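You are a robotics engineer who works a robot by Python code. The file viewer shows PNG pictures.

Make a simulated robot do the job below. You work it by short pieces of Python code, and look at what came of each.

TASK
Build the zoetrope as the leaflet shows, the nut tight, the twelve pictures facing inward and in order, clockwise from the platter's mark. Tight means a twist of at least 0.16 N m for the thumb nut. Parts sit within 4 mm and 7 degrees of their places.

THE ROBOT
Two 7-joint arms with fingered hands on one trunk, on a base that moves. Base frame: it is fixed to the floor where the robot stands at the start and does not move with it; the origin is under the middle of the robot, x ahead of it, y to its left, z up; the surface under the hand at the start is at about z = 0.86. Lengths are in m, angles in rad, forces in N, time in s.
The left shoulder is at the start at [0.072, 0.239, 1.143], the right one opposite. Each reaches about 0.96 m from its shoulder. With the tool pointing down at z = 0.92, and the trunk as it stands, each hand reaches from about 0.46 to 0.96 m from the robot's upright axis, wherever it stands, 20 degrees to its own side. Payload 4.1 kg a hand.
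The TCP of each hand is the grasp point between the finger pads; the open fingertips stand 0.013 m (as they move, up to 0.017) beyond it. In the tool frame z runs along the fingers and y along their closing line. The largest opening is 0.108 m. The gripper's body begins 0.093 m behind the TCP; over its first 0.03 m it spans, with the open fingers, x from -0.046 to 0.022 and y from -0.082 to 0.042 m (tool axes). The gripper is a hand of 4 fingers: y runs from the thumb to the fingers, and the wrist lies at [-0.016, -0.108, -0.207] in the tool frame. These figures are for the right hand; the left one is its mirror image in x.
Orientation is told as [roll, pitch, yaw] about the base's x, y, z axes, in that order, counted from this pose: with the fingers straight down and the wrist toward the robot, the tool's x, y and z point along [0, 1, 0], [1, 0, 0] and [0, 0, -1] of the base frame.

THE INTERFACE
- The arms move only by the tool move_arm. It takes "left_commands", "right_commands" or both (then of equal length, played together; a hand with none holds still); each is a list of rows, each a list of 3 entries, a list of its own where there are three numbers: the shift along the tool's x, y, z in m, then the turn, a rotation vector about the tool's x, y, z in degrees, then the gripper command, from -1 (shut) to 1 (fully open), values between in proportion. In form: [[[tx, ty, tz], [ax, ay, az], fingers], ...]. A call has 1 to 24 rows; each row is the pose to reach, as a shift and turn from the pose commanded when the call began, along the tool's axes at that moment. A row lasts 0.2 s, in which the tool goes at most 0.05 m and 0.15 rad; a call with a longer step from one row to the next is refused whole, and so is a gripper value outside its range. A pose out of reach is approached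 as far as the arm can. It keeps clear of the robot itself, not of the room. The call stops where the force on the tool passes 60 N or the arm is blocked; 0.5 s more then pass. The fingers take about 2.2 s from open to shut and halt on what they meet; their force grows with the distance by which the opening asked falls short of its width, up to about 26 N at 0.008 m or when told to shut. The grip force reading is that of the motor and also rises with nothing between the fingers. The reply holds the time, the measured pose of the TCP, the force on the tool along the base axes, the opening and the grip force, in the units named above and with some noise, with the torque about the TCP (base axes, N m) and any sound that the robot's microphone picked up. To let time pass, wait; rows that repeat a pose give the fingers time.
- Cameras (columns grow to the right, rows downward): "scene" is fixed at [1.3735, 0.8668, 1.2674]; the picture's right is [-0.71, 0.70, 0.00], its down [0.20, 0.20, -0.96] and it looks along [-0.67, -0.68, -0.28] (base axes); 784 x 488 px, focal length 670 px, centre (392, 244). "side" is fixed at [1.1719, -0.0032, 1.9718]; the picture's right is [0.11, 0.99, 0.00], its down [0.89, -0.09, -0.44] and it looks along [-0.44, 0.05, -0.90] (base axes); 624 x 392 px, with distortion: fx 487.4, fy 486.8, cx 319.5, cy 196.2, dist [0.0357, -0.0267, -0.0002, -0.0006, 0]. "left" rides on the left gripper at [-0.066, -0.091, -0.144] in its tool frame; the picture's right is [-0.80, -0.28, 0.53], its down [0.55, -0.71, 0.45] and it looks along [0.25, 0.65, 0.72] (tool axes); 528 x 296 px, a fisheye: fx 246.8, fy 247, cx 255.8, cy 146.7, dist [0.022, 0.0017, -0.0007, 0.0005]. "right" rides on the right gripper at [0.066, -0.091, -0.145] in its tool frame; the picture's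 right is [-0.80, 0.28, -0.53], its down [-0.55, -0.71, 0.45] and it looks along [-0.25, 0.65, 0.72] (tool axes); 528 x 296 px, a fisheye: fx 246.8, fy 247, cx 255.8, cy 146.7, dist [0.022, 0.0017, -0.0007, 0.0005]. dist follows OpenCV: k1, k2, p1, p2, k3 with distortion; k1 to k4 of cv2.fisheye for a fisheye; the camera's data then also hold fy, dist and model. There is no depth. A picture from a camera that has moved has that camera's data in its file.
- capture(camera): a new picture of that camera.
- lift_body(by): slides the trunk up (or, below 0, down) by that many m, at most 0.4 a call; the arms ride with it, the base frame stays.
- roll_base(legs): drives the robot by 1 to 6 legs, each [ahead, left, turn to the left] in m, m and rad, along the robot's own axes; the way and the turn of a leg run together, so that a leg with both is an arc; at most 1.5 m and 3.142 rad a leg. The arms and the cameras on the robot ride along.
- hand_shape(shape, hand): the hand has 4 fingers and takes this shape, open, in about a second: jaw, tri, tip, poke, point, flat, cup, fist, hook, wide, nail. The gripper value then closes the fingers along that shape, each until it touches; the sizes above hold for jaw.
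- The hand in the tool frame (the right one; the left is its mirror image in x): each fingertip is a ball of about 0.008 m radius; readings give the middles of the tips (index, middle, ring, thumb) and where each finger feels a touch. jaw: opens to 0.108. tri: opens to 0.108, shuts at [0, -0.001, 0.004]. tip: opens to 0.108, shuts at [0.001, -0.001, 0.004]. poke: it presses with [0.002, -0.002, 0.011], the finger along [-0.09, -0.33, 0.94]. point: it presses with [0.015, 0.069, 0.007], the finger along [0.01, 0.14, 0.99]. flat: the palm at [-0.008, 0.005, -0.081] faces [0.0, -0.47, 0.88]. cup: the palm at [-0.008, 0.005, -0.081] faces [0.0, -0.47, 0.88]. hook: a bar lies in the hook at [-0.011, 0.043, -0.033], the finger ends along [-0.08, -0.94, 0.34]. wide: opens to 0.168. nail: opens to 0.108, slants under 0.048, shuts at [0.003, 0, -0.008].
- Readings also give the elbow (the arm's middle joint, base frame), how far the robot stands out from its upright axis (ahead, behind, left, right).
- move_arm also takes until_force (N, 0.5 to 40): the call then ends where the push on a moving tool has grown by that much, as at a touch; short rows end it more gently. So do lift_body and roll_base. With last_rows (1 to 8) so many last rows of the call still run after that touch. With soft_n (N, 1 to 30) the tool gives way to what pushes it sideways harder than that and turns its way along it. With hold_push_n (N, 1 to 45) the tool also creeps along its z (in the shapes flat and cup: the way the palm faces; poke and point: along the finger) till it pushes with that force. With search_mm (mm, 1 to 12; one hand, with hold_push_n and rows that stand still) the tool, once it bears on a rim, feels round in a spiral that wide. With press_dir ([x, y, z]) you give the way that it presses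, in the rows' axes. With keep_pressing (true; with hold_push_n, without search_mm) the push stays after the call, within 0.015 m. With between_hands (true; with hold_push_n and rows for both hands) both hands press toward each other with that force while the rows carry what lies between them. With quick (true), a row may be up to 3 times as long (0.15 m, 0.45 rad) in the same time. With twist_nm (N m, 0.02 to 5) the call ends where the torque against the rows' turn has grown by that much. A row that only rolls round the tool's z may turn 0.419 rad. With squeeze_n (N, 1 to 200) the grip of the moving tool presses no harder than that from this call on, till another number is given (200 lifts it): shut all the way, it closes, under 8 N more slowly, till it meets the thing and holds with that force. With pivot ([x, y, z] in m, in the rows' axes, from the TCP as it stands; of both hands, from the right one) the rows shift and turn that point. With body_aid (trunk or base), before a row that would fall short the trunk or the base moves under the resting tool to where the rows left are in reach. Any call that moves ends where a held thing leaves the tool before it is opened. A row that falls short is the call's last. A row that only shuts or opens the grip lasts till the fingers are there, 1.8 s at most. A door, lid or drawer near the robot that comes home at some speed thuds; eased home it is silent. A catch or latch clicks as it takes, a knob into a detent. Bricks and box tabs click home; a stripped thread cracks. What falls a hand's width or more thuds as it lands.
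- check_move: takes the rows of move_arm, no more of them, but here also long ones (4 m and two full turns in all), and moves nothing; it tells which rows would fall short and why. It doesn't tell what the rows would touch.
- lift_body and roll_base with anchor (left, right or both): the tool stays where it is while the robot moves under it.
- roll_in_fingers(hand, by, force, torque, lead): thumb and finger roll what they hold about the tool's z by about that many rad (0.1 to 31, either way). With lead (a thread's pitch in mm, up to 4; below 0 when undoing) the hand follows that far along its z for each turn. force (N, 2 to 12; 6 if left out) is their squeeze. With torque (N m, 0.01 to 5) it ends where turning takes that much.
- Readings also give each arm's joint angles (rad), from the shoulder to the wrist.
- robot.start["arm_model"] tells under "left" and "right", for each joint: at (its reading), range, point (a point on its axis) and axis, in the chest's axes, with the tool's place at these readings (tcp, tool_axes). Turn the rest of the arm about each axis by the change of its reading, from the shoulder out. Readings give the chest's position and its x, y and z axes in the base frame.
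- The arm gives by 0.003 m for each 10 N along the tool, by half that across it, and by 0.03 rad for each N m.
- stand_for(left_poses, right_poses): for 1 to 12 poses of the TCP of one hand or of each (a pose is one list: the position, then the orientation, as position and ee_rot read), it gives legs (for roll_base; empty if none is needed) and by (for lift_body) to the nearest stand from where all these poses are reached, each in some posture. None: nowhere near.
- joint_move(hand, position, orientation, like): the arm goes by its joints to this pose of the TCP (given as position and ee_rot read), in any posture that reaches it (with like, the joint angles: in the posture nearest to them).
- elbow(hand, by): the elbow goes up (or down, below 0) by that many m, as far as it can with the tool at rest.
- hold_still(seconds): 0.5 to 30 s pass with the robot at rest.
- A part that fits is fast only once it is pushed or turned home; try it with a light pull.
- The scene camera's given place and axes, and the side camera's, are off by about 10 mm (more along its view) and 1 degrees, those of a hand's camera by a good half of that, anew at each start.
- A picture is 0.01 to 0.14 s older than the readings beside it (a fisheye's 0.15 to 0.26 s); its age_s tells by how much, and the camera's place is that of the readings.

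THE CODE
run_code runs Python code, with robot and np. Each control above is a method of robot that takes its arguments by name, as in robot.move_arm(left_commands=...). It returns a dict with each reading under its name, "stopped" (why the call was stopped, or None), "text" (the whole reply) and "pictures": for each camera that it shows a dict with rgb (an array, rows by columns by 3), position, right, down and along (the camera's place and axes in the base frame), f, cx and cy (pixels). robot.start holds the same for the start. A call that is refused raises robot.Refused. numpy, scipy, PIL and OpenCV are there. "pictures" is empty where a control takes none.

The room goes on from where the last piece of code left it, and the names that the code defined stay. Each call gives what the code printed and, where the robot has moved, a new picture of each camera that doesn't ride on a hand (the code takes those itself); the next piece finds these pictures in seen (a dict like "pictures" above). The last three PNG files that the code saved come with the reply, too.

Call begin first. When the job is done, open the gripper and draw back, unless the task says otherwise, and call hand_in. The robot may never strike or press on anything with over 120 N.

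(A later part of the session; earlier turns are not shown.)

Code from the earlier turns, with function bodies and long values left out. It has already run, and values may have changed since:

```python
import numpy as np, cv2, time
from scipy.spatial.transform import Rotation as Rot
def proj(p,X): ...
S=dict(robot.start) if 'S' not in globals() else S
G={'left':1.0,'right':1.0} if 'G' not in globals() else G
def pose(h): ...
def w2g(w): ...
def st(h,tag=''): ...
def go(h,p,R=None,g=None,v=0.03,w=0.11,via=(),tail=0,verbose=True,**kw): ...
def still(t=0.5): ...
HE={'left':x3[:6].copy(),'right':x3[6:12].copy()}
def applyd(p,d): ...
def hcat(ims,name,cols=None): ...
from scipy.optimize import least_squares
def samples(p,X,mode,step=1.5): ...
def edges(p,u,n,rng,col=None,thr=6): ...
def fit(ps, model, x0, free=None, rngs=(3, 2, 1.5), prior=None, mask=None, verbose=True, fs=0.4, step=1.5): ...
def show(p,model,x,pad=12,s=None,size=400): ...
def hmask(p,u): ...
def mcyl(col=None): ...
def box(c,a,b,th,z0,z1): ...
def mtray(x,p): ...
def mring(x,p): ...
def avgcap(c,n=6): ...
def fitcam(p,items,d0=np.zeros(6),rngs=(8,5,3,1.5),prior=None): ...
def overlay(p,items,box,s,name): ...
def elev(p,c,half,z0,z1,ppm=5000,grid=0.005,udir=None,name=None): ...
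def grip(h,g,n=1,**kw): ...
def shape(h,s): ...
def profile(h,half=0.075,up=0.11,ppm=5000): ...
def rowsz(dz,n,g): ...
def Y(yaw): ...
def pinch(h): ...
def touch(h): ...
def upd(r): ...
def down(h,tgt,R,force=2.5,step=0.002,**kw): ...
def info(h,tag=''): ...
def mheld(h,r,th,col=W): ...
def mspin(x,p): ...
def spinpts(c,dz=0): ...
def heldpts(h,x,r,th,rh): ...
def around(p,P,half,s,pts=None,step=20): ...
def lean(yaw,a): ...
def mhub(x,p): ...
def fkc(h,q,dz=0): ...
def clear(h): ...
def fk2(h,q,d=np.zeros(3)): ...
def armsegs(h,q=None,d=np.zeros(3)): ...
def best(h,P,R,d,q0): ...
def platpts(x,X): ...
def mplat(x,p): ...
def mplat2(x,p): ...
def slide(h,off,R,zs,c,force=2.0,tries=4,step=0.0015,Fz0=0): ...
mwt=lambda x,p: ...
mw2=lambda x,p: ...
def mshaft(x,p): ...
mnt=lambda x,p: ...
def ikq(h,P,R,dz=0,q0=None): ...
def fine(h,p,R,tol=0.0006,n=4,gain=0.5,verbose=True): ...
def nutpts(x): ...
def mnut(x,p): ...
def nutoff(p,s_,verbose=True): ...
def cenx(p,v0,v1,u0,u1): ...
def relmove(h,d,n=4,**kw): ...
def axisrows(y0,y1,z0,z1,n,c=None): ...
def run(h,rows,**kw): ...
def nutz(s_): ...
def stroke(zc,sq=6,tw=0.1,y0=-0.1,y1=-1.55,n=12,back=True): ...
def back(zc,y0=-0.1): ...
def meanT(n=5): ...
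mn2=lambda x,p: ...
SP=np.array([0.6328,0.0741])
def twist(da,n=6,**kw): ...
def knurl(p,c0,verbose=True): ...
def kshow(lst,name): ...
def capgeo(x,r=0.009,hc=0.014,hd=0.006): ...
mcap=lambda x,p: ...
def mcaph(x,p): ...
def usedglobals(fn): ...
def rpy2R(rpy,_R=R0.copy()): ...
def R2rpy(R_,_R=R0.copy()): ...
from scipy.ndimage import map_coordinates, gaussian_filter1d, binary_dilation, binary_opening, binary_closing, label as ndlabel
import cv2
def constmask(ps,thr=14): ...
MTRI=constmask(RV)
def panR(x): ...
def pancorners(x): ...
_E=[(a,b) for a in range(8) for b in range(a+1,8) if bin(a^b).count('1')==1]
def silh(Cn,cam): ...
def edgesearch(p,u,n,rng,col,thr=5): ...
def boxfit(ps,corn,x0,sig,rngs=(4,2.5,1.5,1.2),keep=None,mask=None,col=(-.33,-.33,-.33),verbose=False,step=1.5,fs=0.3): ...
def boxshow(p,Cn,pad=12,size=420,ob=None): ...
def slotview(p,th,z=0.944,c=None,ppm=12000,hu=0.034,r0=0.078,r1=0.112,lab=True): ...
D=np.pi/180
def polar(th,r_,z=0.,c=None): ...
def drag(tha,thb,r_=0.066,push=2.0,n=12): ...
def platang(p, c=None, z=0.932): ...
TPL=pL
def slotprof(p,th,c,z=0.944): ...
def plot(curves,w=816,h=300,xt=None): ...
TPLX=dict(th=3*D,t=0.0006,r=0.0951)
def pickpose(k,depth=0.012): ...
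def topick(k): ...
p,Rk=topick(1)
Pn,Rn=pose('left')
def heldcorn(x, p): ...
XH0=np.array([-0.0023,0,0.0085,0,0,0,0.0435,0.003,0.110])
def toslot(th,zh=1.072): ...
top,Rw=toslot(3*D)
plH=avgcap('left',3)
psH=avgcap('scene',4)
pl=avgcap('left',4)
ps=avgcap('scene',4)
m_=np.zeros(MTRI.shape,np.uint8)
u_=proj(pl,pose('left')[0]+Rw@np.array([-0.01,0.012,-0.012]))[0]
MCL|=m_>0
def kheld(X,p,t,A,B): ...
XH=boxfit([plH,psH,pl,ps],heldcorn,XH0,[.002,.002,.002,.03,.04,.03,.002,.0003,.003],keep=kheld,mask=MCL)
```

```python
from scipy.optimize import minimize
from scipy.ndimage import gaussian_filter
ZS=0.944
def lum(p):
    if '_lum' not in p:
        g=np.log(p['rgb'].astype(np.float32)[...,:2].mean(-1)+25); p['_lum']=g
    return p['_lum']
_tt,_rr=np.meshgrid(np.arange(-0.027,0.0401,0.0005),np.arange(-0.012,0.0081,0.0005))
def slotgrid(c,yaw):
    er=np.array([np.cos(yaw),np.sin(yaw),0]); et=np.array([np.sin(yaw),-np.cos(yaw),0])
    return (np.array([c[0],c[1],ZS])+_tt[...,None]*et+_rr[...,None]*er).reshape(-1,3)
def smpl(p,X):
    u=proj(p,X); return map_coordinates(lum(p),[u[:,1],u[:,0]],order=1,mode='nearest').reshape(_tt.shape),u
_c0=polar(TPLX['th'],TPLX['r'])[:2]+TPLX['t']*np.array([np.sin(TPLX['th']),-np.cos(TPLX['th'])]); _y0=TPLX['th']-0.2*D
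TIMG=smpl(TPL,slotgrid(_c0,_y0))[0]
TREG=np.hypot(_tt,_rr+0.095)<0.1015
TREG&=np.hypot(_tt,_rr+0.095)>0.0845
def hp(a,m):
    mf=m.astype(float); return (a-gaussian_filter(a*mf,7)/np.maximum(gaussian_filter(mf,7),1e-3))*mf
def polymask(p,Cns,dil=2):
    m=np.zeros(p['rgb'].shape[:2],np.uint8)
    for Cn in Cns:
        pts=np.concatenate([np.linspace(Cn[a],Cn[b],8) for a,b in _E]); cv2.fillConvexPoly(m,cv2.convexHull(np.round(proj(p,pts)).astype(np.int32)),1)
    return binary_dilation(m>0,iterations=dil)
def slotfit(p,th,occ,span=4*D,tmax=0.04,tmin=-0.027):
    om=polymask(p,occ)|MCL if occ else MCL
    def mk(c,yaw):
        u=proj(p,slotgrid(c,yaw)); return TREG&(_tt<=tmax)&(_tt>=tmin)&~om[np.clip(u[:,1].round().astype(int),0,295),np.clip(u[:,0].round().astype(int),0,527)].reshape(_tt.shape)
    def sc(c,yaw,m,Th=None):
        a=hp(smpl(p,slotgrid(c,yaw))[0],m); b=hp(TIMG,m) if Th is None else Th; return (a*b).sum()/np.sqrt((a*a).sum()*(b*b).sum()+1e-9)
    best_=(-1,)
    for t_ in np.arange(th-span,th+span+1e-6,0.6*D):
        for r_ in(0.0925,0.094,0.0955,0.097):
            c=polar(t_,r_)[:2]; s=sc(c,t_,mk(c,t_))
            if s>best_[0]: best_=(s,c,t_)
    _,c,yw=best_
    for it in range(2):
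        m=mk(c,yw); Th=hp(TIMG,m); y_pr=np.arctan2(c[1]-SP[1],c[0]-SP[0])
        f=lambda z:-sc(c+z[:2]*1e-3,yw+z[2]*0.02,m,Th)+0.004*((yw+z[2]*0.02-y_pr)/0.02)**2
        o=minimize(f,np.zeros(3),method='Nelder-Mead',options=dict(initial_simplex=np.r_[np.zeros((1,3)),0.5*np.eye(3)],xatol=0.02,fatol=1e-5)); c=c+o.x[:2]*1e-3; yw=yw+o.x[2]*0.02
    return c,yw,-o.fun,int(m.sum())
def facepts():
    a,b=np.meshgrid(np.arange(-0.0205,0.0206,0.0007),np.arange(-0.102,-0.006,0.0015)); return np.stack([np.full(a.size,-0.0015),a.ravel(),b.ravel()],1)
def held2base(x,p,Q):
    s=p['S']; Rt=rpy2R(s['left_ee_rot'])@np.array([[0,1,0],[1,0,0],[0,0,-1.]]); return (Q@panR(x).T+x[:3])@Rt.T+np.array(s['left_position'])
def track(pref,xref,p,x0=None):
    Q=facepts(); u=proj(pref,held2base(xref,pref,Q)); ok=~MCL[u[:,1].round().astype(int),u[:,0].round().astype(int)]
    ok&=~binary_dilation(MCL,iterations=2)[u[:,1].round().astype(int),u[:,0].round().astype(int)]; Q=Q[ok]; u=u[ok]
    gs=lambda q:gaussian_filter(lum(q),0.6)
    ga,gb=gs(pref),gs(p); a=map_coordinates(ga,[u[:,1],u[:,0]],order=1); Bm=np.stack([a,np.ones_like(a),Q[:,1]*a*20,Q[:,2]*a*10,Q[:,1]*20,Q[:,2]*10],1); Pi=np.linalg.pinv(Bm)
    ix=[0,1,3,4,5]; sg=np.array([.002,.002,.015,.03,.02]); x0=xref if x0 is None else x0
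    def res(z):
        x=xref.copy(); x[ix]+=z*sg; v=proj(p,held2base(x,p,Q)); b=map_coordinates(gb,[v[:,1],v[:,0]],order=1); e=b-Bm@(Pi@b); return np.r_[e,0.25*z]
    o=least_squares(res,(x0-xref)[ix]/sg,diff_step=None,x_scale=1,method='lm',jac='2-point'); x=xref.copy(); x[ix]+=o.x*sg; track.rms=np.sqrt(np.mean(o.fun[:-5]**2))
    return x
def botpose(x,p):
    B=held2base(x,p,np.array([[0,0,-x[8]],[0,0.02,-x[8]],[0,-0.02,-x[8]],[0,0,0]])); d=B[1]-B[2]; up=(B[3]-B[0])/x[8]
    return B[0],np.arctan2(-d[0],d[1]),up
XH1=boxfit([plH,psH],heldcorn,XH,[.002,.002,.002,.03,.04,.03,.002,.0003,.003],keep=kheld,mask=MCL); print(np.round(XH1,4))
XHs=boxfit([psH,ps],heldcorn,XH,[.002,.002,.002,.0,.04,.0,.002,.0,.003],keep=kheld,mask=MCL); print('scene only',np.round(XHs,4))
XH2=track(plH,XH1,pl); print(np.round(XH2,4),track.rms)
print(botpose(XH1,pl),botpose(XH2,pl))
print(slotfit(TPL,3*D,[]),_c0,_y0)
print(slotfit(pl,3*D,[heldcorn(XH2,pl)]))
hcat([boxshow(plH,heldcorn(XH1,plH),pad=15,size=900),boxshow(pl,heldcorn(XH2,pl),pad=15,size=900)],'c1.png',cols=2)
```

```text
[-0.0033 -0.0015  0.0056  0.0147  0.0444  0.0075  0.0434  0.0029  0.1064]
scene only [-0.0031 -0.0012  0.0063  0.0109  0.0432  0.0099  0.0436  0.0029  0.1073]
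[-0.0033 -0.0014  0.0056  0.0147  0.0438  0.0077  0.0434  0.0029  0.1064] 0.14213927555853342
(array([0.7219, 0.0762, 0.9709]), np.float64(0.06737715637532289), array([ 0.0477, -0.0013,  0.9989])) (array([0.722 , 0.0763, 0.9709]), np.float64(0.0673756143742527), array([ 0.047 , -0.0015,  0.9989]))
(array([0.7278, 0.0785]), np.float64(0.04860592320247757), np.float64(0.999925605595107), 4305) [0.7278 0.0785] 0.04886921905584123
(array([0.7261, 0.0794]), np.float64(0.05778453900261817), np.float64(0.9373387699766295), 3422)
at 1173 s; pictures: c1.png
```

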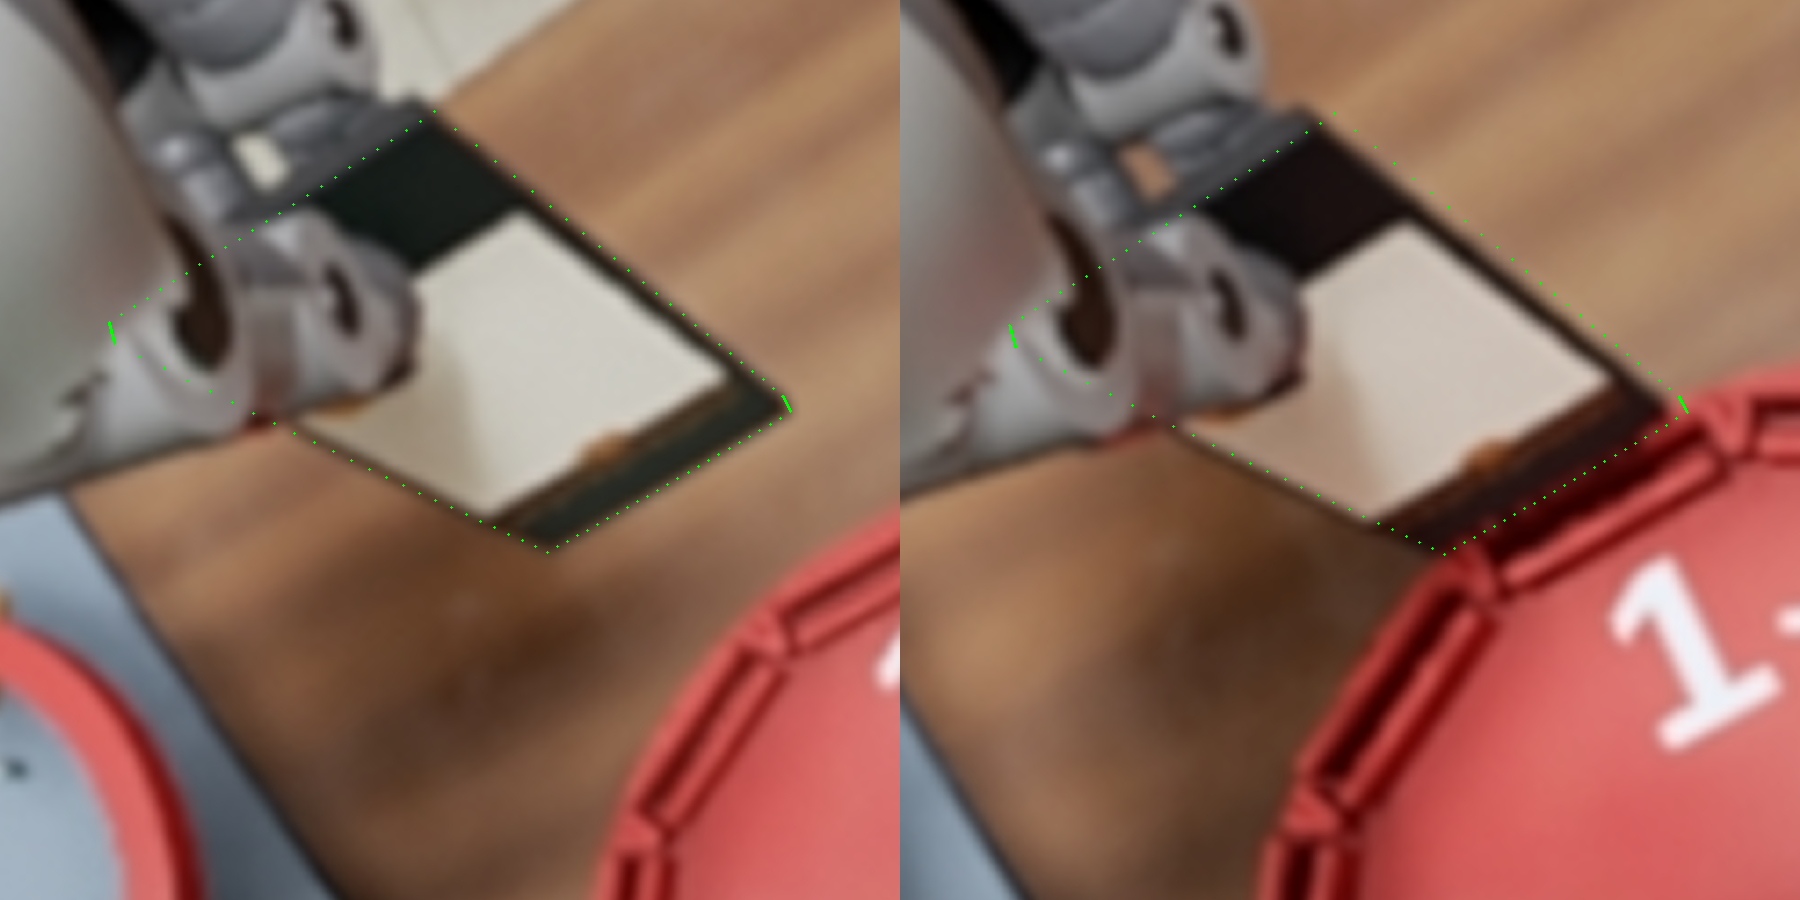

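```python
def camM(p): return np.stack([p['right'],p['down'],p['along']],1)
def avgcap(c,n=6):
    rs=[robot.capture(camera=c) for i in range(n)]; ps=[r_['pictures'][c] for r_ in rs]
    p=dict(ps[0]); p['rgb']=np.mean([q['rgb'] for q in ps],0).round().astype(np.uint8); p['cam']=c
    p['S']={k:v for k,v in S.items() if k not in('pictures','arm_model','text')}
    if c in('left','right'):
        p['position']=np.mean([q['position'] for q in ps],0); M=Rot.from_matrix([camM(q) for q in ps]).mean().as_matrix(); p['right'],p['down'],p['along']=M.T
    for h in('left','right'):
        if h+'_position' in rs[0]:
            p['S'][h+'_position']=np.mean([r_[h+'_position'] for r_ in rs],0); p['S'][h+'_ee_rot']=np.mean([r_[h+'_ee_rot'] for r_ in rs],0)
    if c in HE: applyd(p,HE[c])
    return p
ms=[]
for i in range(6):
    q_=avgcap('left',1); Rt=rpy2R(q_['S']['left_ee_rot']); ms.append((Rt.T@(np.array(q_['position'])-q_['S']['left_position']),Rt.T@camM(q_))); print(np.round(ms[-1][0],4),np.round(Rot.from_matrix(ms[-1][1]).as_rotvec(),4),q_['S']['left_position'],q_['S']['left_ee_rot'],np.round(q_['position'],4))
print(np.linalg.det(camM(q_)))
```

```text
[-0.0676 -0.1022 -0.1516] [-0.6004 -0.839  -2.4583] [0.7302, 0.0777, 1.0716] [-0.003, 0.003, 0.053] [0.6321 0.0053 1.2237]
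[-0.0676 -0.1022 -0.1516] [-0.6004 -0.839  -2.4583] [0.7302, 0.0777, 1.0716] [-0.003, 0.003, 0.053] [0.6321 0.0053 1.2237]
[-0.0676 -0.1022 -0.1516] [-0.6004 -0.839  -2.4583] [0.7302, 0.0777, 1.0716] [-0.003, 0.003, 0.053] [0.6321 0.0053 1.2237]
[-0.0676 -0.1022 -0.1516] [-0.6004 -0.839  -2.4583] [0.7302, 0.0777, 1.0716] [-0.003, 0.003, 0.053] [0.6321 0.0053 1.2237]
[-0.0676 -0.1022 -0.1516] [-0.6004 -0.839  -2.4583] [0.7302, 0.0777, 1.0716] [-0.003, 0.003, 0.053] [0.6321 0.0053 1.2237]
[-0.0676 -0.1022 -0.1516] [-0.6004 -0.839  -2.4583] [0.7302, 0.0777, 1.0716] [-0.003, 0.003, 0.053] [0.6321 0.0053 1.2237]
1.0000000000000002
at 1173 s; pictures: none, as the robot has not moved
```

```python
PM,RM=ms[0]
def fixS(p):
    Rt=camM(p)@RM.T; p['S']=dict(p['S']); p['S']['left_ee_rot']=R2rpy(Rt); p['S']['left_position']=np.array(p['position'])-Rt@PM; return p
fixS(plH); fixS(pl); psH['S']=plH['S']; ps['S']=pl['S']
a_=robot.capture(camera='left')['pictures']['left']['rgb'].astype(float); b_=robot.capture(camera='left')['pictures']['left']['rgb'].astype(float); print('pic diff',np.abs(a_-b_).mean())
def track(pref,xref,p,x0=None):
    Q=facepts(); u=proj(pref,held2base(xref,pref,Q))
    ok=~binary_dilation(MCL,iterations=1)[u[:,1].round().astype(int),u[:,0].round().astype(int)]; Q=Q[ok]; u=u[ok]
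    gs=lambda q:gaussian_filter(lum(q).astype(float),0.6)
    ga,gb=gs(pref),gs(p); a=map_coordinates(ga,[u[:,1],u[:,0]],order=1); Bm=np.stack([a,np.ones_like(a),Q[:,1]*a*20,Q[:,2]*a*10,Q[:,1]*20,Q[:,2]*10],1); Pi=np.linalg.pinv(Bm)
    ix=[0,1,3,4,5]; sg=np.array([.002,.002,.015,.03,.02]); x0=xref if x0 is None else x0
    def res(z):
        x=xref.copy(); x[ix]+=(z-1)*sg; v=proj(p,held2base(x,p,Q)); b=map_coordinates(gb,[v[:,1],v[:,0]],order=1); e=b-Bm@(Pi@b); return np.r_[e,0.25*(z-1)]
    o=least_squares(res,1+(x0-xref)[ix]/sg,diff_step=0.02); x=xref.copy(); x[ix]+=(o.x-1)*sg; track.rms=np.sqrt(np.mean(o.fun[:-5]**2))
    return x
XH1=boxfit([plH,psH],heldcorn,XH0,[.002,.002,.002,.03,.04,.03,.002,.0003,.003],keep=kheld,mask=MCL); print(np.round(XH1,4),boxfit.med)
XH1h=boxfit([plH],heldcorn,np.r_[XH1[:6],0.0437,0.003,0.108],[.001,.002,.001,.03,.04,.03,.002,0,0],keep=kheld,mask=MCL); print('hand only',np.round(XH1h,4),boxfit.med)
XH2=track(plH,XH1,pl); print(np.round(XH2,4),track.rms)
print(botpose(XH1,pl),botpose(XH2,pl),botpose(XH1h,pl),sep='\n')
print(slotfit(pl,3*D,[heldcorn(XH2,pl)]))
hcat([boxshow(plH,heldcorn(XH1,plH),pad=15,size=900),boxshow(pl,heldcorn(XH2,pl),pad=15,size=900)],'c1.png',cols=2)
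```

```text
pic diff 0.9668880528255528
[-0.0037 -0.0002  0.0069  0.0112  0.0425  0.0117  0.0434  0.003   0.1068] 0.09675597903835197
hand only [-0.0038 -0.      0.0069  0.0146  0.0363  0.0132  0.0436  0.003   0.108 ] 0.04737836636106443
[-0.004  -0.0002  0.0069  0.0119  0.0355  0.0142  0.0434  0.003   0.1068] 0.020141095232654425
(array([0.7216, 0.078 , 0.9719]), np.float64(0.0636750510503693), array([ 0.046 , -0.0058,  0.9989]))
(array([0.7221, 0.0782, 0.9719]), np.float64(0.06433448800141547), array([ 0.0392, -0.0088,  0.9992]))
(array([0.7221, 0.0783, 0.9706]), np.float64(0.06706263676231919), array([ 0.0399, -0.0076,  0.9992]))
(array([0.7262, 0.0793]), np.float64(0.0568438144210463), np.float64(0.9340293712460341), 3554)
at 1173 s; pictures: c1.png
```

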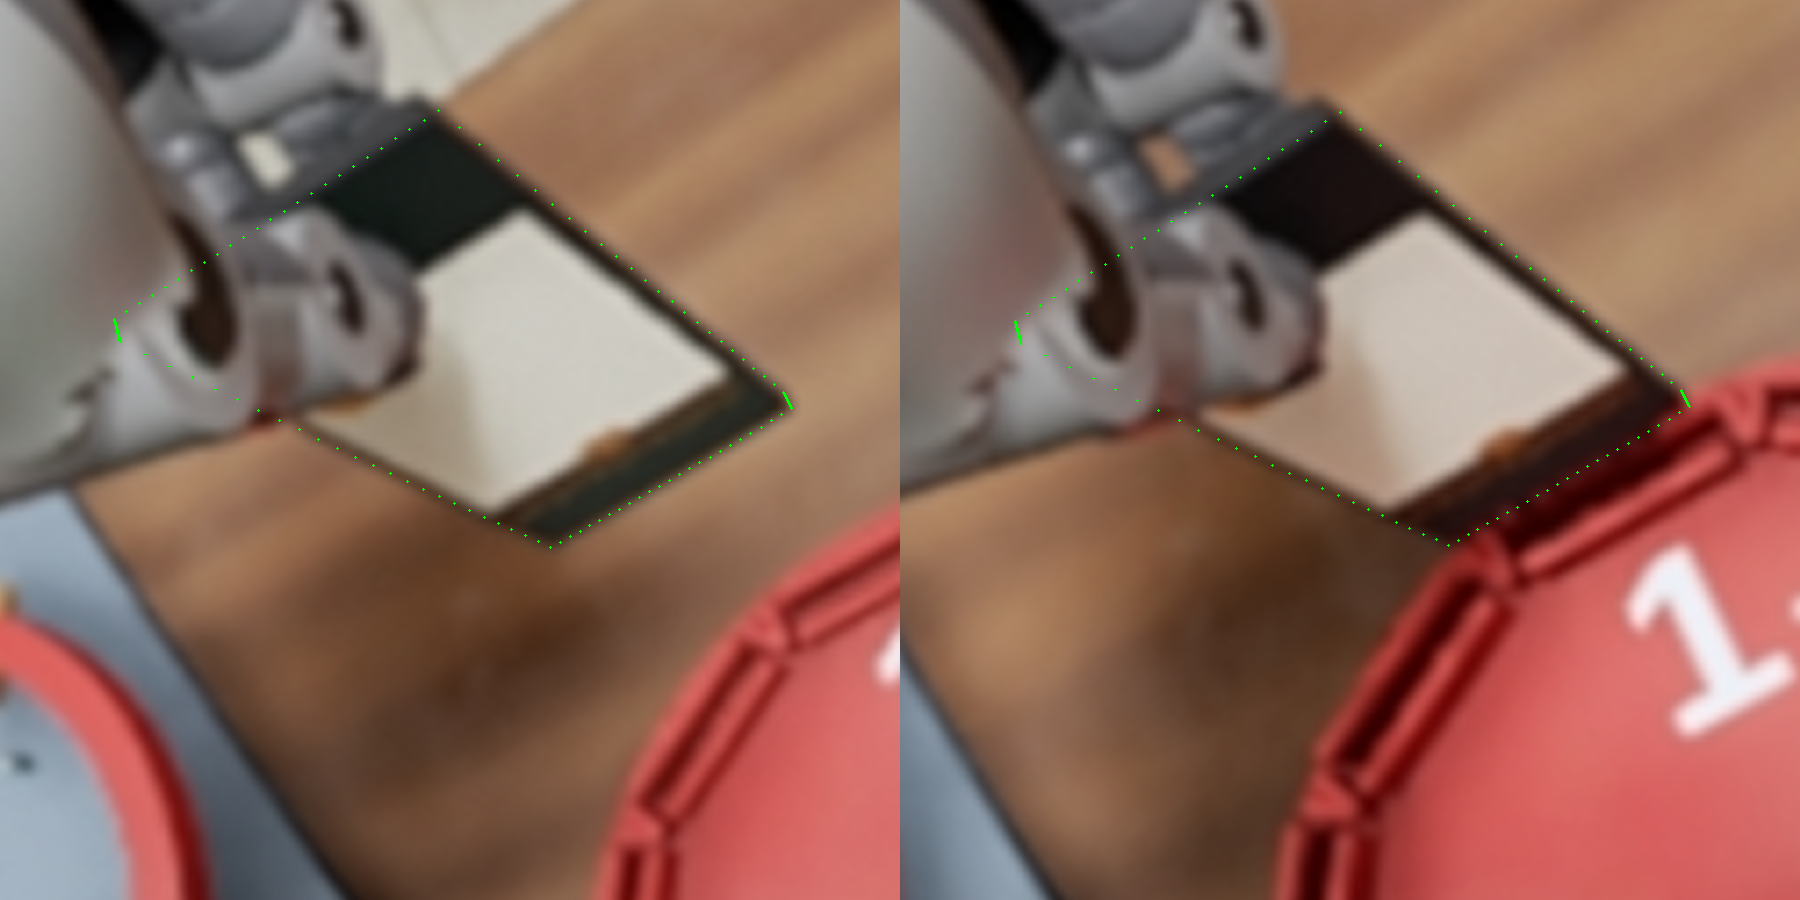

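```python
def kheld(X,p,t,A,B):
    if p['cam']=='scene': return X[:,2]<p['S']['left_position'][2]-0.018
    return ~((A&1==1)&(B&1==1))
XH0=np.array([-0.0035,0,0.009,0.01,0.03,0,0.0436,0.003,0.110])
def fitheld(plH,psH):
    x=boxfit([plH,psH],heldcorn,XH0,[.002,.002,.002,.03,.04,.03,0,0,0],keep=kheld,mask=MCL,rngs=(5,3,2,1.2))
    x=boxfit([plH],heldcorn,x,[.001,.002,0,.02,.03,.03,0.001,0,0],keep=kheld,mask=MCL,rngs=(1.5,1.2)); return x
CUR={}
CUR.update(ref=plH,xref=fitheld(plH,psH),th=3*D,k=1); CUR['x']=CUR['xref'].copy(); print(np.round(CUR['xref'],4))
PLACED=[]
def placedcorn(th):
    return pancorners(np.r_[polar(th,0.095,1.042),th,0,0,0.046,0.007,0.104])
def measure(span=2.4*D,verbose=True):
    still(0.5); p=avgcap('left',3); x=track(CUR['ref'],CUR['xref'],p,CUR['x']); CUR['x']=x; CUR['p']=p
    B,yb,up=botpose(x,p); k=CUR['k']; th=CUR['th']
    occ=[heldcorn(x,p)]+[placedcorn(th+(k-j)*30*D) for j in PLACED if (k-j)%12 in(1,11)]
    c,yw,s,n=slotfit(p,th,occ,span=span); th=np.arctan2(c[1]-SP[1],c[0]-SP[0]); CUR.update(th=th,c=c,yw=yw,B=B,yb=yb,up=up,score=s)
    er=np.array([np.cos(yw),np.sin(yw)]); et=np.array([np.sin(yw),-np.cos(yw)]); e=B[:2]-c; CUR['e']=np.array([e@et,e@er]); CUR['et']=et; CUR['er']=er
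    if verbose: print('  panel-slot t %.2f r %.2f h %.1f mm | yaw %.3f lean %.3f roll %.3f | th %.2f R %.1f ncc %.2f n %d trk %.3f'%(e@et*1e3,e@er*1e3,(B[2]-ZS)*1e3,yb-yw,up[:2]@er,up[:2]@et,th/D,np.hypot(*(c-SP))*1e3,s,n,track.rms))
    return CUR['e']
def correct(h,gain=1.0,rot=True,n=4,toff=0.):
    Pt=np.array(CUR['p']['S']['left_position']); Rt=rpy2R(CUR['p']['S']['left_ee_rot']); B=CUR['B']
    dR=np.eye(3)
    if rot:
        rv=np.cross(CUR['up'],[0,0,1.])+np.array([0,0,CUR['yw']-CUR['yb']]); dR=Rot.from_rotvec(rv).as_matrix()
    Bn=np.r_[CUR['c']+toff*CUR['et'],ZS+h]; Bn=B+(Bn-B)*gain
    Pn=Bn+dR@(Pt-B); Rn=dR@Rt; d=Rt.T@(Pn-Pt); rvt=Rot.from_matrix(Rt.T@Rn).as_rotvec()
    s_=np.linspace(0,1,n+1)[1:]; s_=np.sin(s_*np.pi/2)
    upd(robot.move_arm(left_commands=[[list(d*s),list(np.degrees(rvt*s)),float(G['left'])] for s in s_]))
measure(); correct(0.012,n=8); measure(); correct(0.004,n=6); measure()
for i in range(4):
    if abs(CUR['e'][0])<0.0004 and abs(CUR['e'][1])<0.001: break
    correct(0.004,gain=0.7,rot=False,n=3); measure()
pl=CUR['p']; ps=avgcap('scene',4)
hcat([boxshow(pl,heldcorn(CUR['x'],pl),pad=20,size=900),around(ps,CUR['B'],30,15)],'c1.png',cols=2)
```

```text
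[-0.003   0.0001  0.0102  0.0124  0.0481  0.0087  0.0435  0.003   0.11  ]
  panel-slot t 1.04 r -4.07 h 28.0 mm | yaw 0.009 lean 0.042 roll 0.008 | th 3.31 R 93.7 ncc 0.93 n 3606 trk 0.020
  panel-slot t -0.22 r 0.41 h 12.2 mm | yaw -0.003 lean -0.004 roll 0.001 | th 2.94 R 94.6 ncc 0.96 n 3381 trk 0.021
  panel-slot t 0.56 r 0.81 h 4.5 mm | yaw -0.007 lean -0.007 roll -0.001 | th 3.78 R 94.4 ncc 0.96 n 2896 trk 0.023
  panel-slot t -0.14 r 0.96 h 4.5 mm | yaw -0.009 lean -0.009 roll 0.000 | th 3.77 R 94.3 ncc 0.95 n 2914 trk 0.019
at 1180 s; pictures: scene, side, c1.png
```

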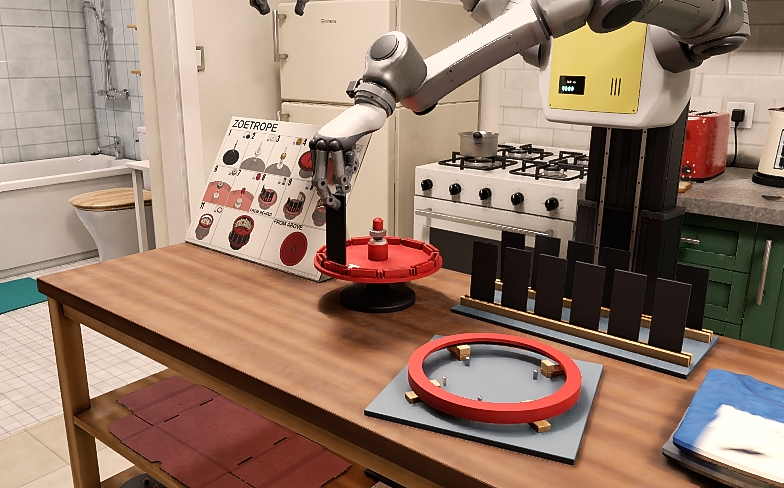

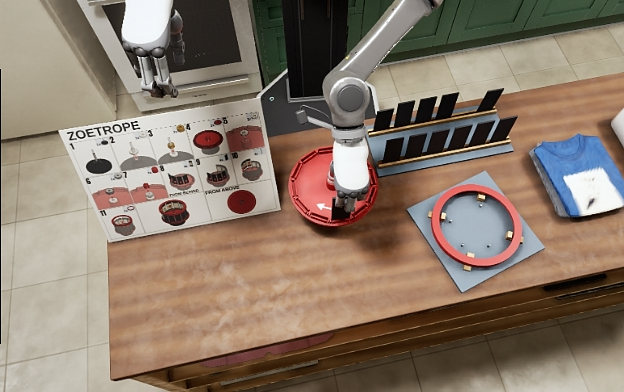

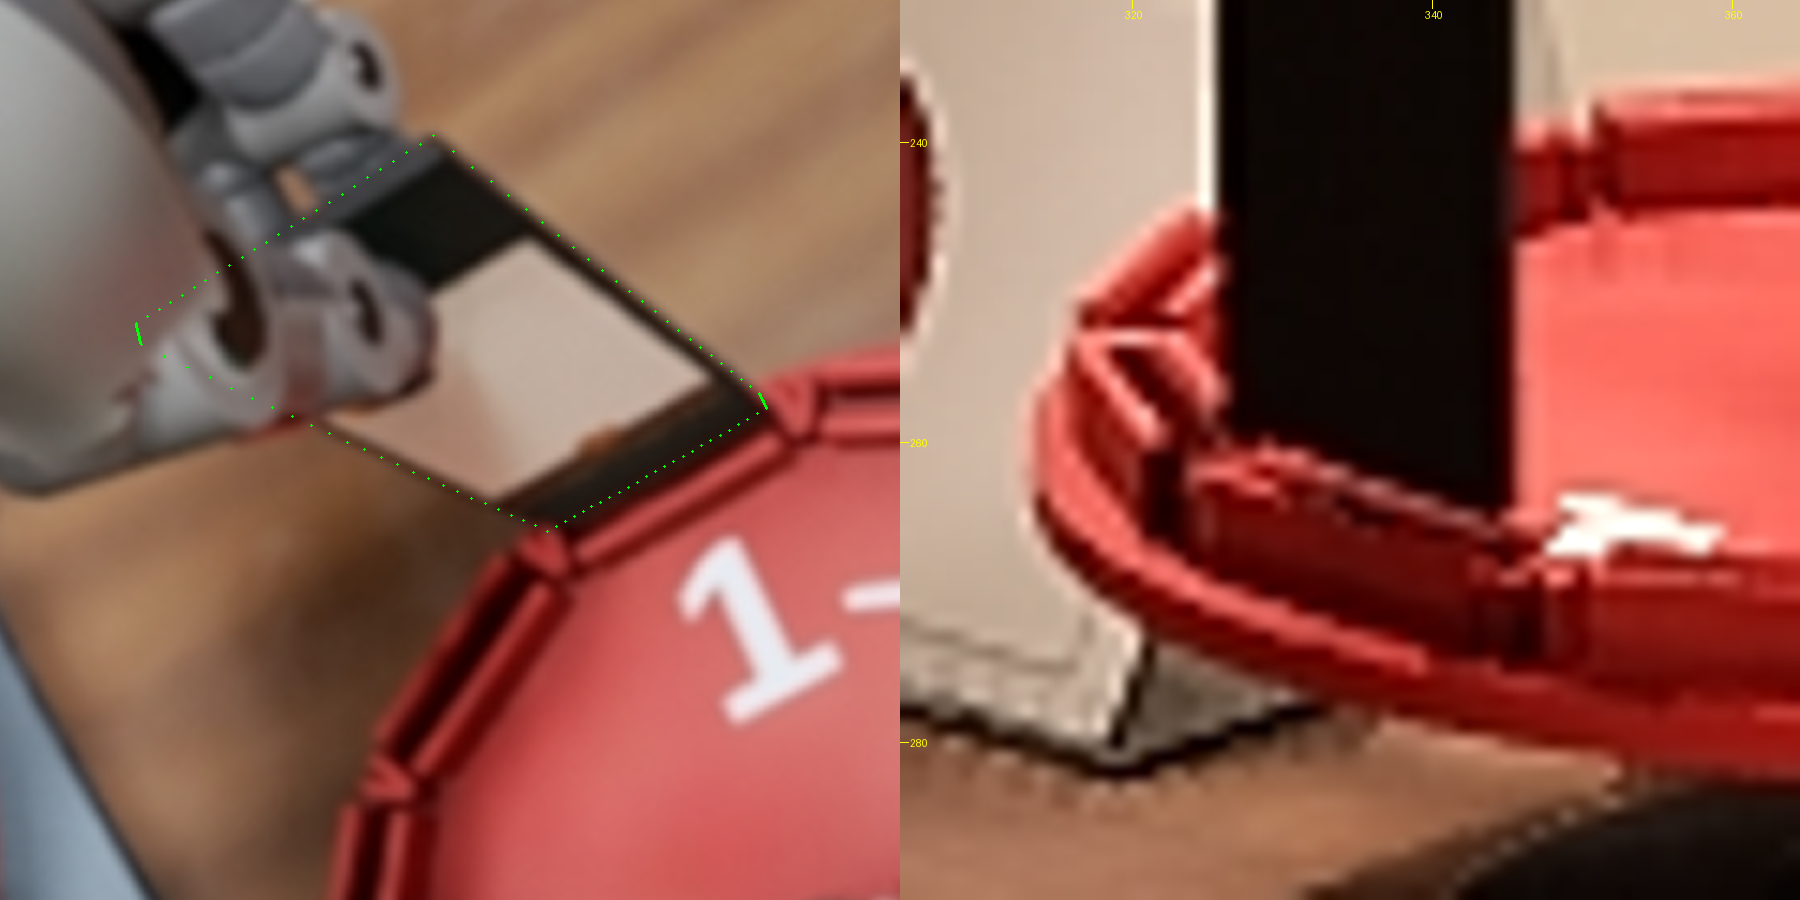

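```python
def sounds(r): return [l for l in r['text'].split('\n') if not l.startswith(('left','right','time','trunk','robot x','stands','chest','stops so'))]
def lower(dz,force=1.5,dr=0.,dt=0.,step=0.001):
    d=np.r_[CUR['er']*dr+CUR['et']*dt,0]; Pn,Rn=pose('left'); n=min(24,max(2,int(np.ceil(dz/step))))
    rows=[[list(Rn.T@(d*min(1,(i+1)/2)+[0,0,-dz*(i+1)/n])),[0,0,0],float(G['left'])] for i in range(n)]
    r=upd(robot.move_arm(left_commands=rows,until_force=force)); print('  lowered %.1f'%((Pn[2]-pose('left')[0][2])*1e3),S['left_contact_force'],sounds(r)); return r
r=lower(0.019,dr=-0.0006)
measure(); print(S['left_mean force'])
pl=CUR['p']; ps=avgcap('scene',4)
hcat([boxshow(pl,heldcorn(CUR['x'],pl),pad=20,size=900),around(ps,CUR['B'],30,15)],'c1.png',cols=2)
```

```text
lowered 17.9 [0.5, -0.4, 0.6] ["stopped in row 19 (left hand): the force on the tool changed by as much as was asked; the commanded pose now lies on the row's line, as far along as the tool got"]
  panel-slot t -1.40 r 1.73 h -13.2 mm | yaw 0.020 lean -0.019 roll 0.012 | th 3.08 R 93.1 ncc 0.95 n 1688 trk 0.078
[0.5, 0.04, 1.12]
at 1185 s; pictures: scene, side, c1.png
```

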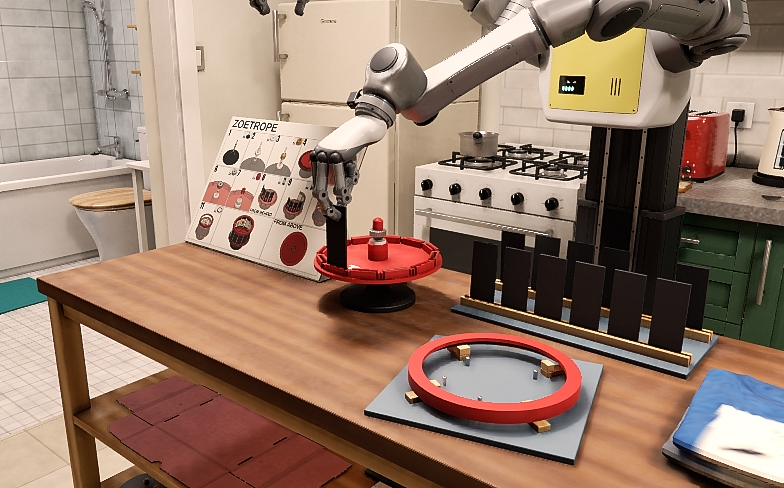

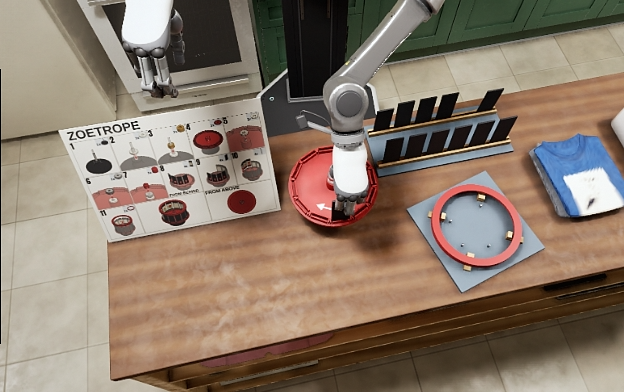

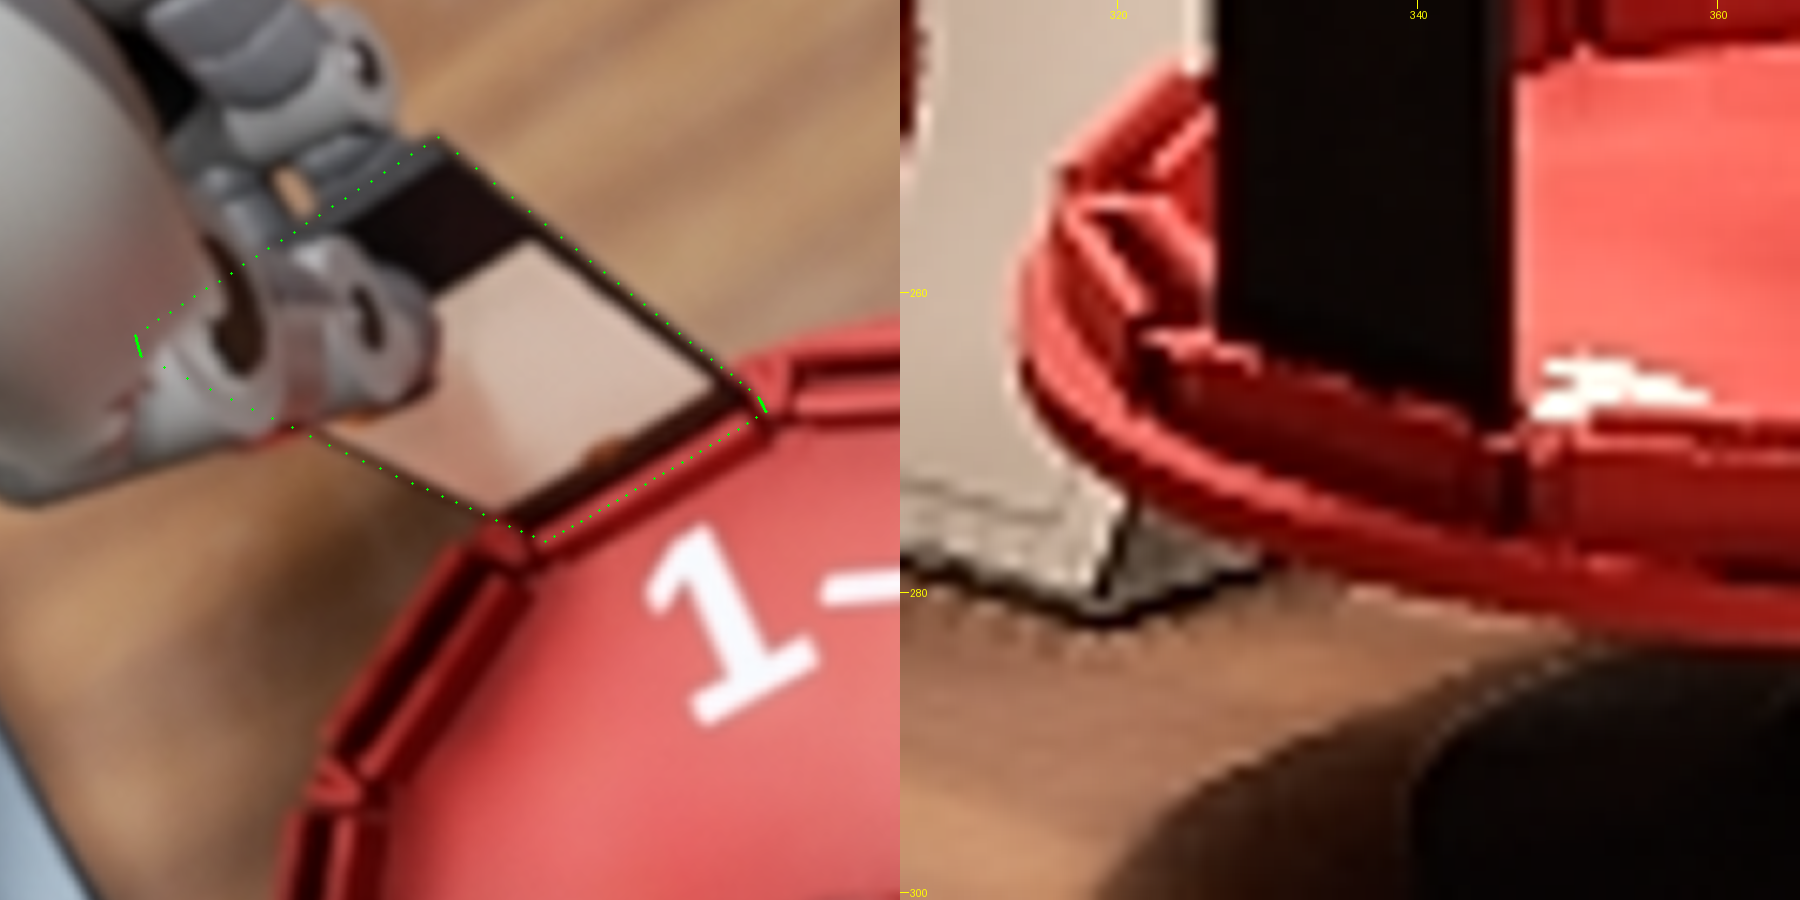

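```python
z0=pose('left')[0][2]
r=upd(robot.move_arm(left_commands=[[[0,0,0],[0,0,0],-1.0]]*6,hold_push_n=3.5,press_dir=[0,0,1])); print(S['left_mean force'],(pose('left')[0][2]-z0)*1e3,sounds(r))
Pn,Rn=pose('left')
r=relmove('left',[0,0,0.0045],n=6,until_force=2.0); still(0.5); print(S['left_mean force'],(pose('left')[0][2]-z0)*1e3)
measure()
```

```text
[0.17, 0.08, 2.69] -0.09999999999998899 []
rel [ 1.  -0.4  2. ] None
[0.15, -0.2, 0.21] 1.9000000000000128
  panel-slot t -0.55 r 1.05 h -11.3 mm | yaw 0.018 lean -0.017 roll 0.007 | th 3.71 R 94.5 ncc 0.96 n 1658 trk 0.059
at 1190 s; pictures: scene, side
```

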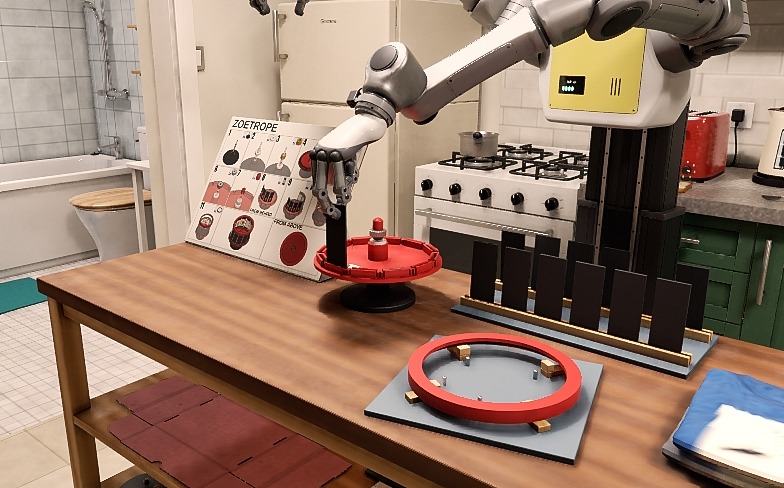

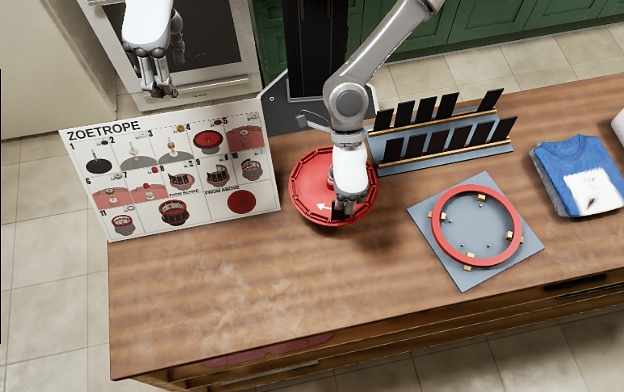

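```python
def carry(ang,n=20,lift=0.0015):
    Pn,Rn=pose('left'); ax=np.r_[SP,0]; rows=[]
    for i,s in enumerate(np.linspace(0,1,n+1)[1:]):
        a=ang*(s*s*(3-2*s)); Q=Rot.from_euler('z',a).as_matrix(); rows.append((ax+Q@(Pn-ax)+[0,0,lift*min(1,(i+1)/2)],Q@Rn))
    r=run('left',rows+[rows[-1]],until_force=3.0); print('  carried',np.round((pose('left')[0]-rows[-1][0])*1e3,1),S['left_contact_force'],sounds(r))
    CUR['th']+=ang; CUR['yw']+=ang; CUR['er']=np.array([np.cos(CUR['yw']),np.sin(CUR['yw'])]); CUR['et']=np.array([CUR['er'][1],-CUR['er'][0]])
    return r
carry(33*D-CUR['th'])
measure()
pl=CUR['p']; ps=avgcap('scene',4)
hcat([boxshow(pl,heldcorn(CUR['x'],pl),pad=30,size=900),around(ps,CUR['B']+[0,0,0.05],64,7)],'c1.png',cols=2); print(S['left_joint angles'],clear('left'))
```

```text
carried [-0.7  1.   1.5] [0.3, -0.3, 0.1] []
  panel-slot t -0.64 r -0.21 h -8.4 mm | yaw 0.014 lean -0.006 roll 0.005 | th 32.91 R 94.3 ncc 0.97 n 1711 trk 0.041
[1.674, 0.33, -1.93, 1.161, 1.237, -1.159, 1.925] [0.465 0.465 0.176 0.176 0.221]
at 1195 s; pictures: scene, side, c1.png
```

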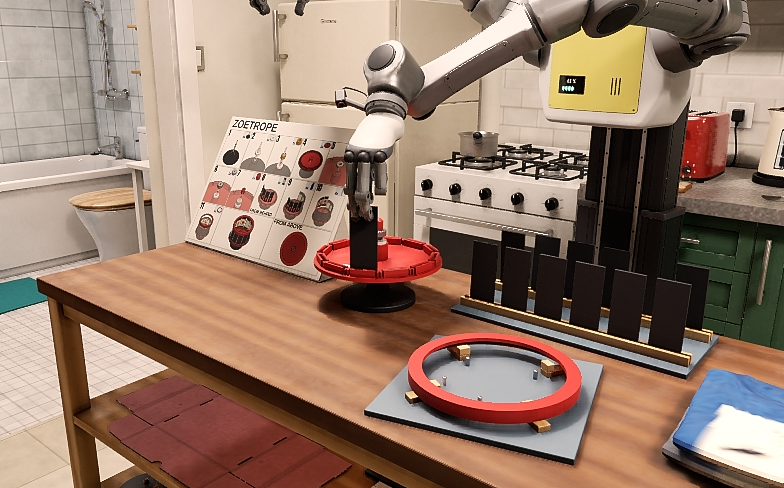

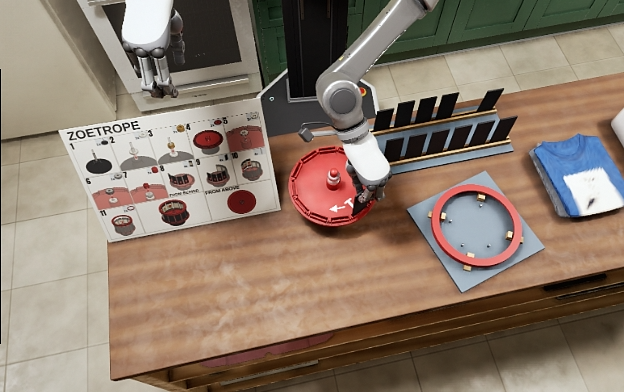

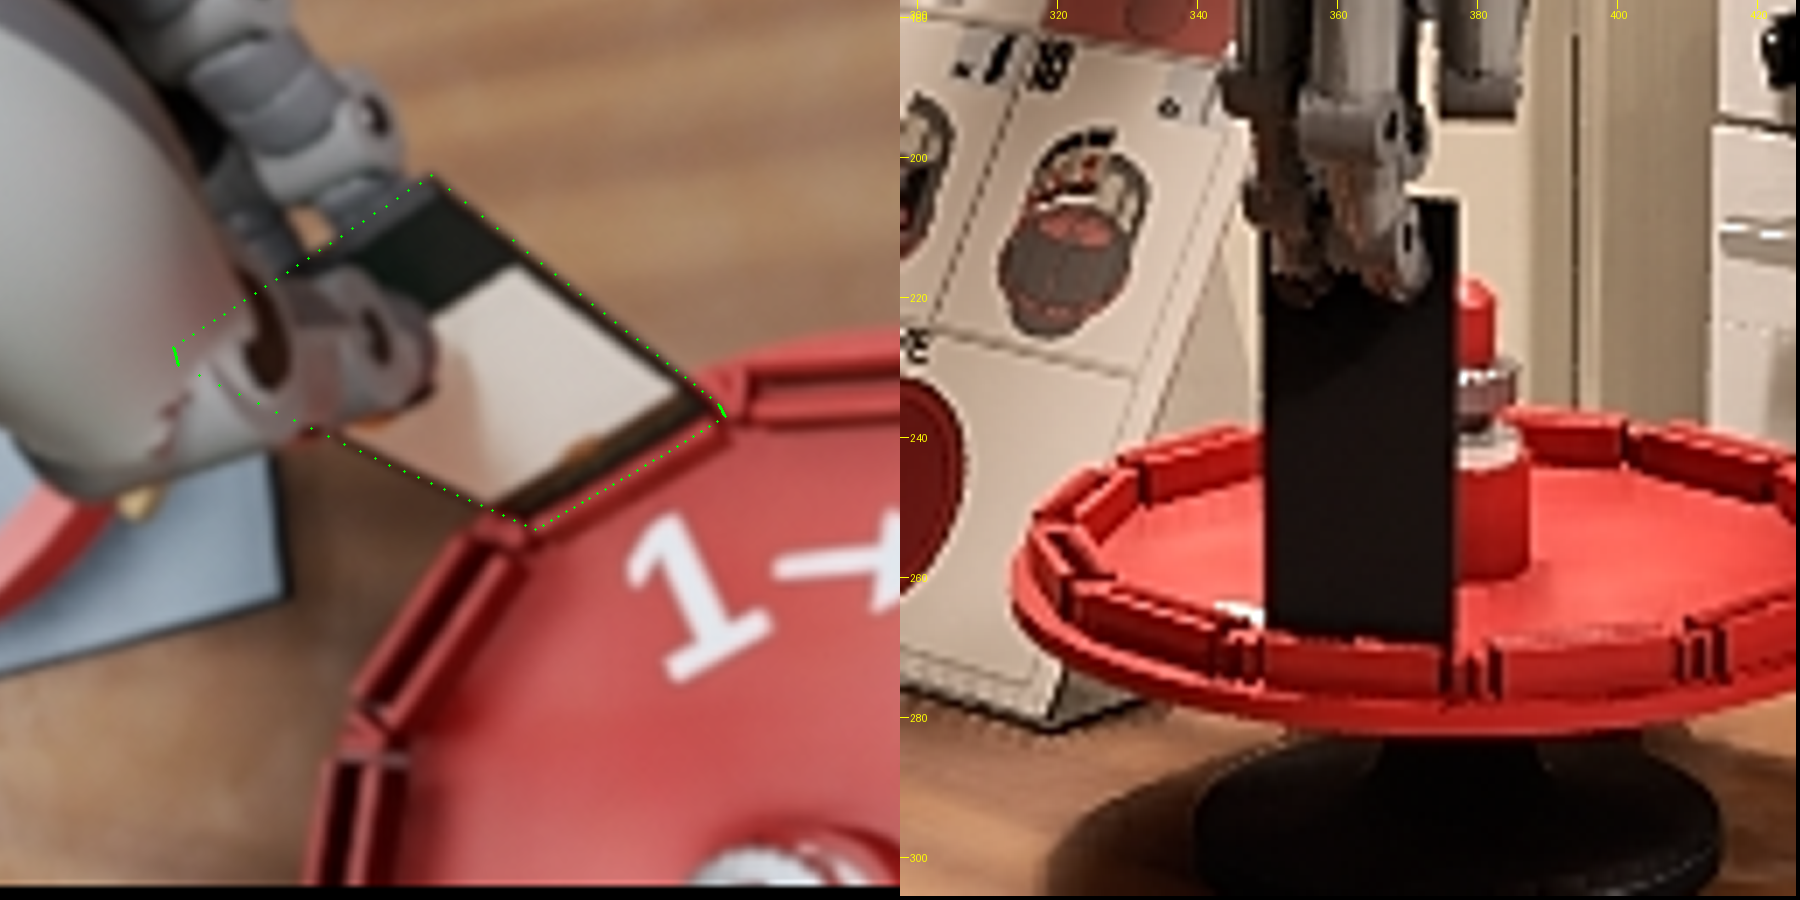

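```python
def release():
    r=lower(0.007,force=1.2,step=0.0007)
    grip('left',w2g(0.024),2)
    Pn,Rn=pose('left'); go('left',Pn+[0,0,0.04],Rn,v=0.007,verbose=False); PLACED.append(CUR['k'])
release()
still(0.5); pl=avgcap('left',3); ps=avgcap('scene',4)
x_=boxfit([pl,ps],lambda x,p:pancorners(x),np.r_[polar(CUR['th'],0.095,1.042),CUR['th'],0,0,0.0436,0.003],[.003,.003,.002,.03,.04,.01,0,0],keep=lambda X,p,t,A,B:(X[:,2]>0.95)&((p['cam']=='scene')|~((A&1==1)&(B&1==1))),mask=MTRI)
print(np.round(x_,4),np.hypot(*(x_[:2]-SP)),np.arctan2(*(x_[:2]-SP)[::-1])/D)
hcat([boxshow(pl,pancorners(x_),pad=50,size=900),boxshow(ps,pancorners(x_),pad=30,size=900)],'c1.png',cols=2)
```

```text
lowered 4.3 [0.2, 0.6, 0.1] ["stopped in row 9 (left hand): the force on the tool changed by as much as was asked; the commanded pose now lies on the row's line, as far along as the tool got"]
[0.7099 0.1233 1.0393 0.5452 0.0289 0.0053 0.0436 0.003 ] 0.09149048295865006 32.56615916239545
at 1201 s; pictures: scene, side, c1.png
```

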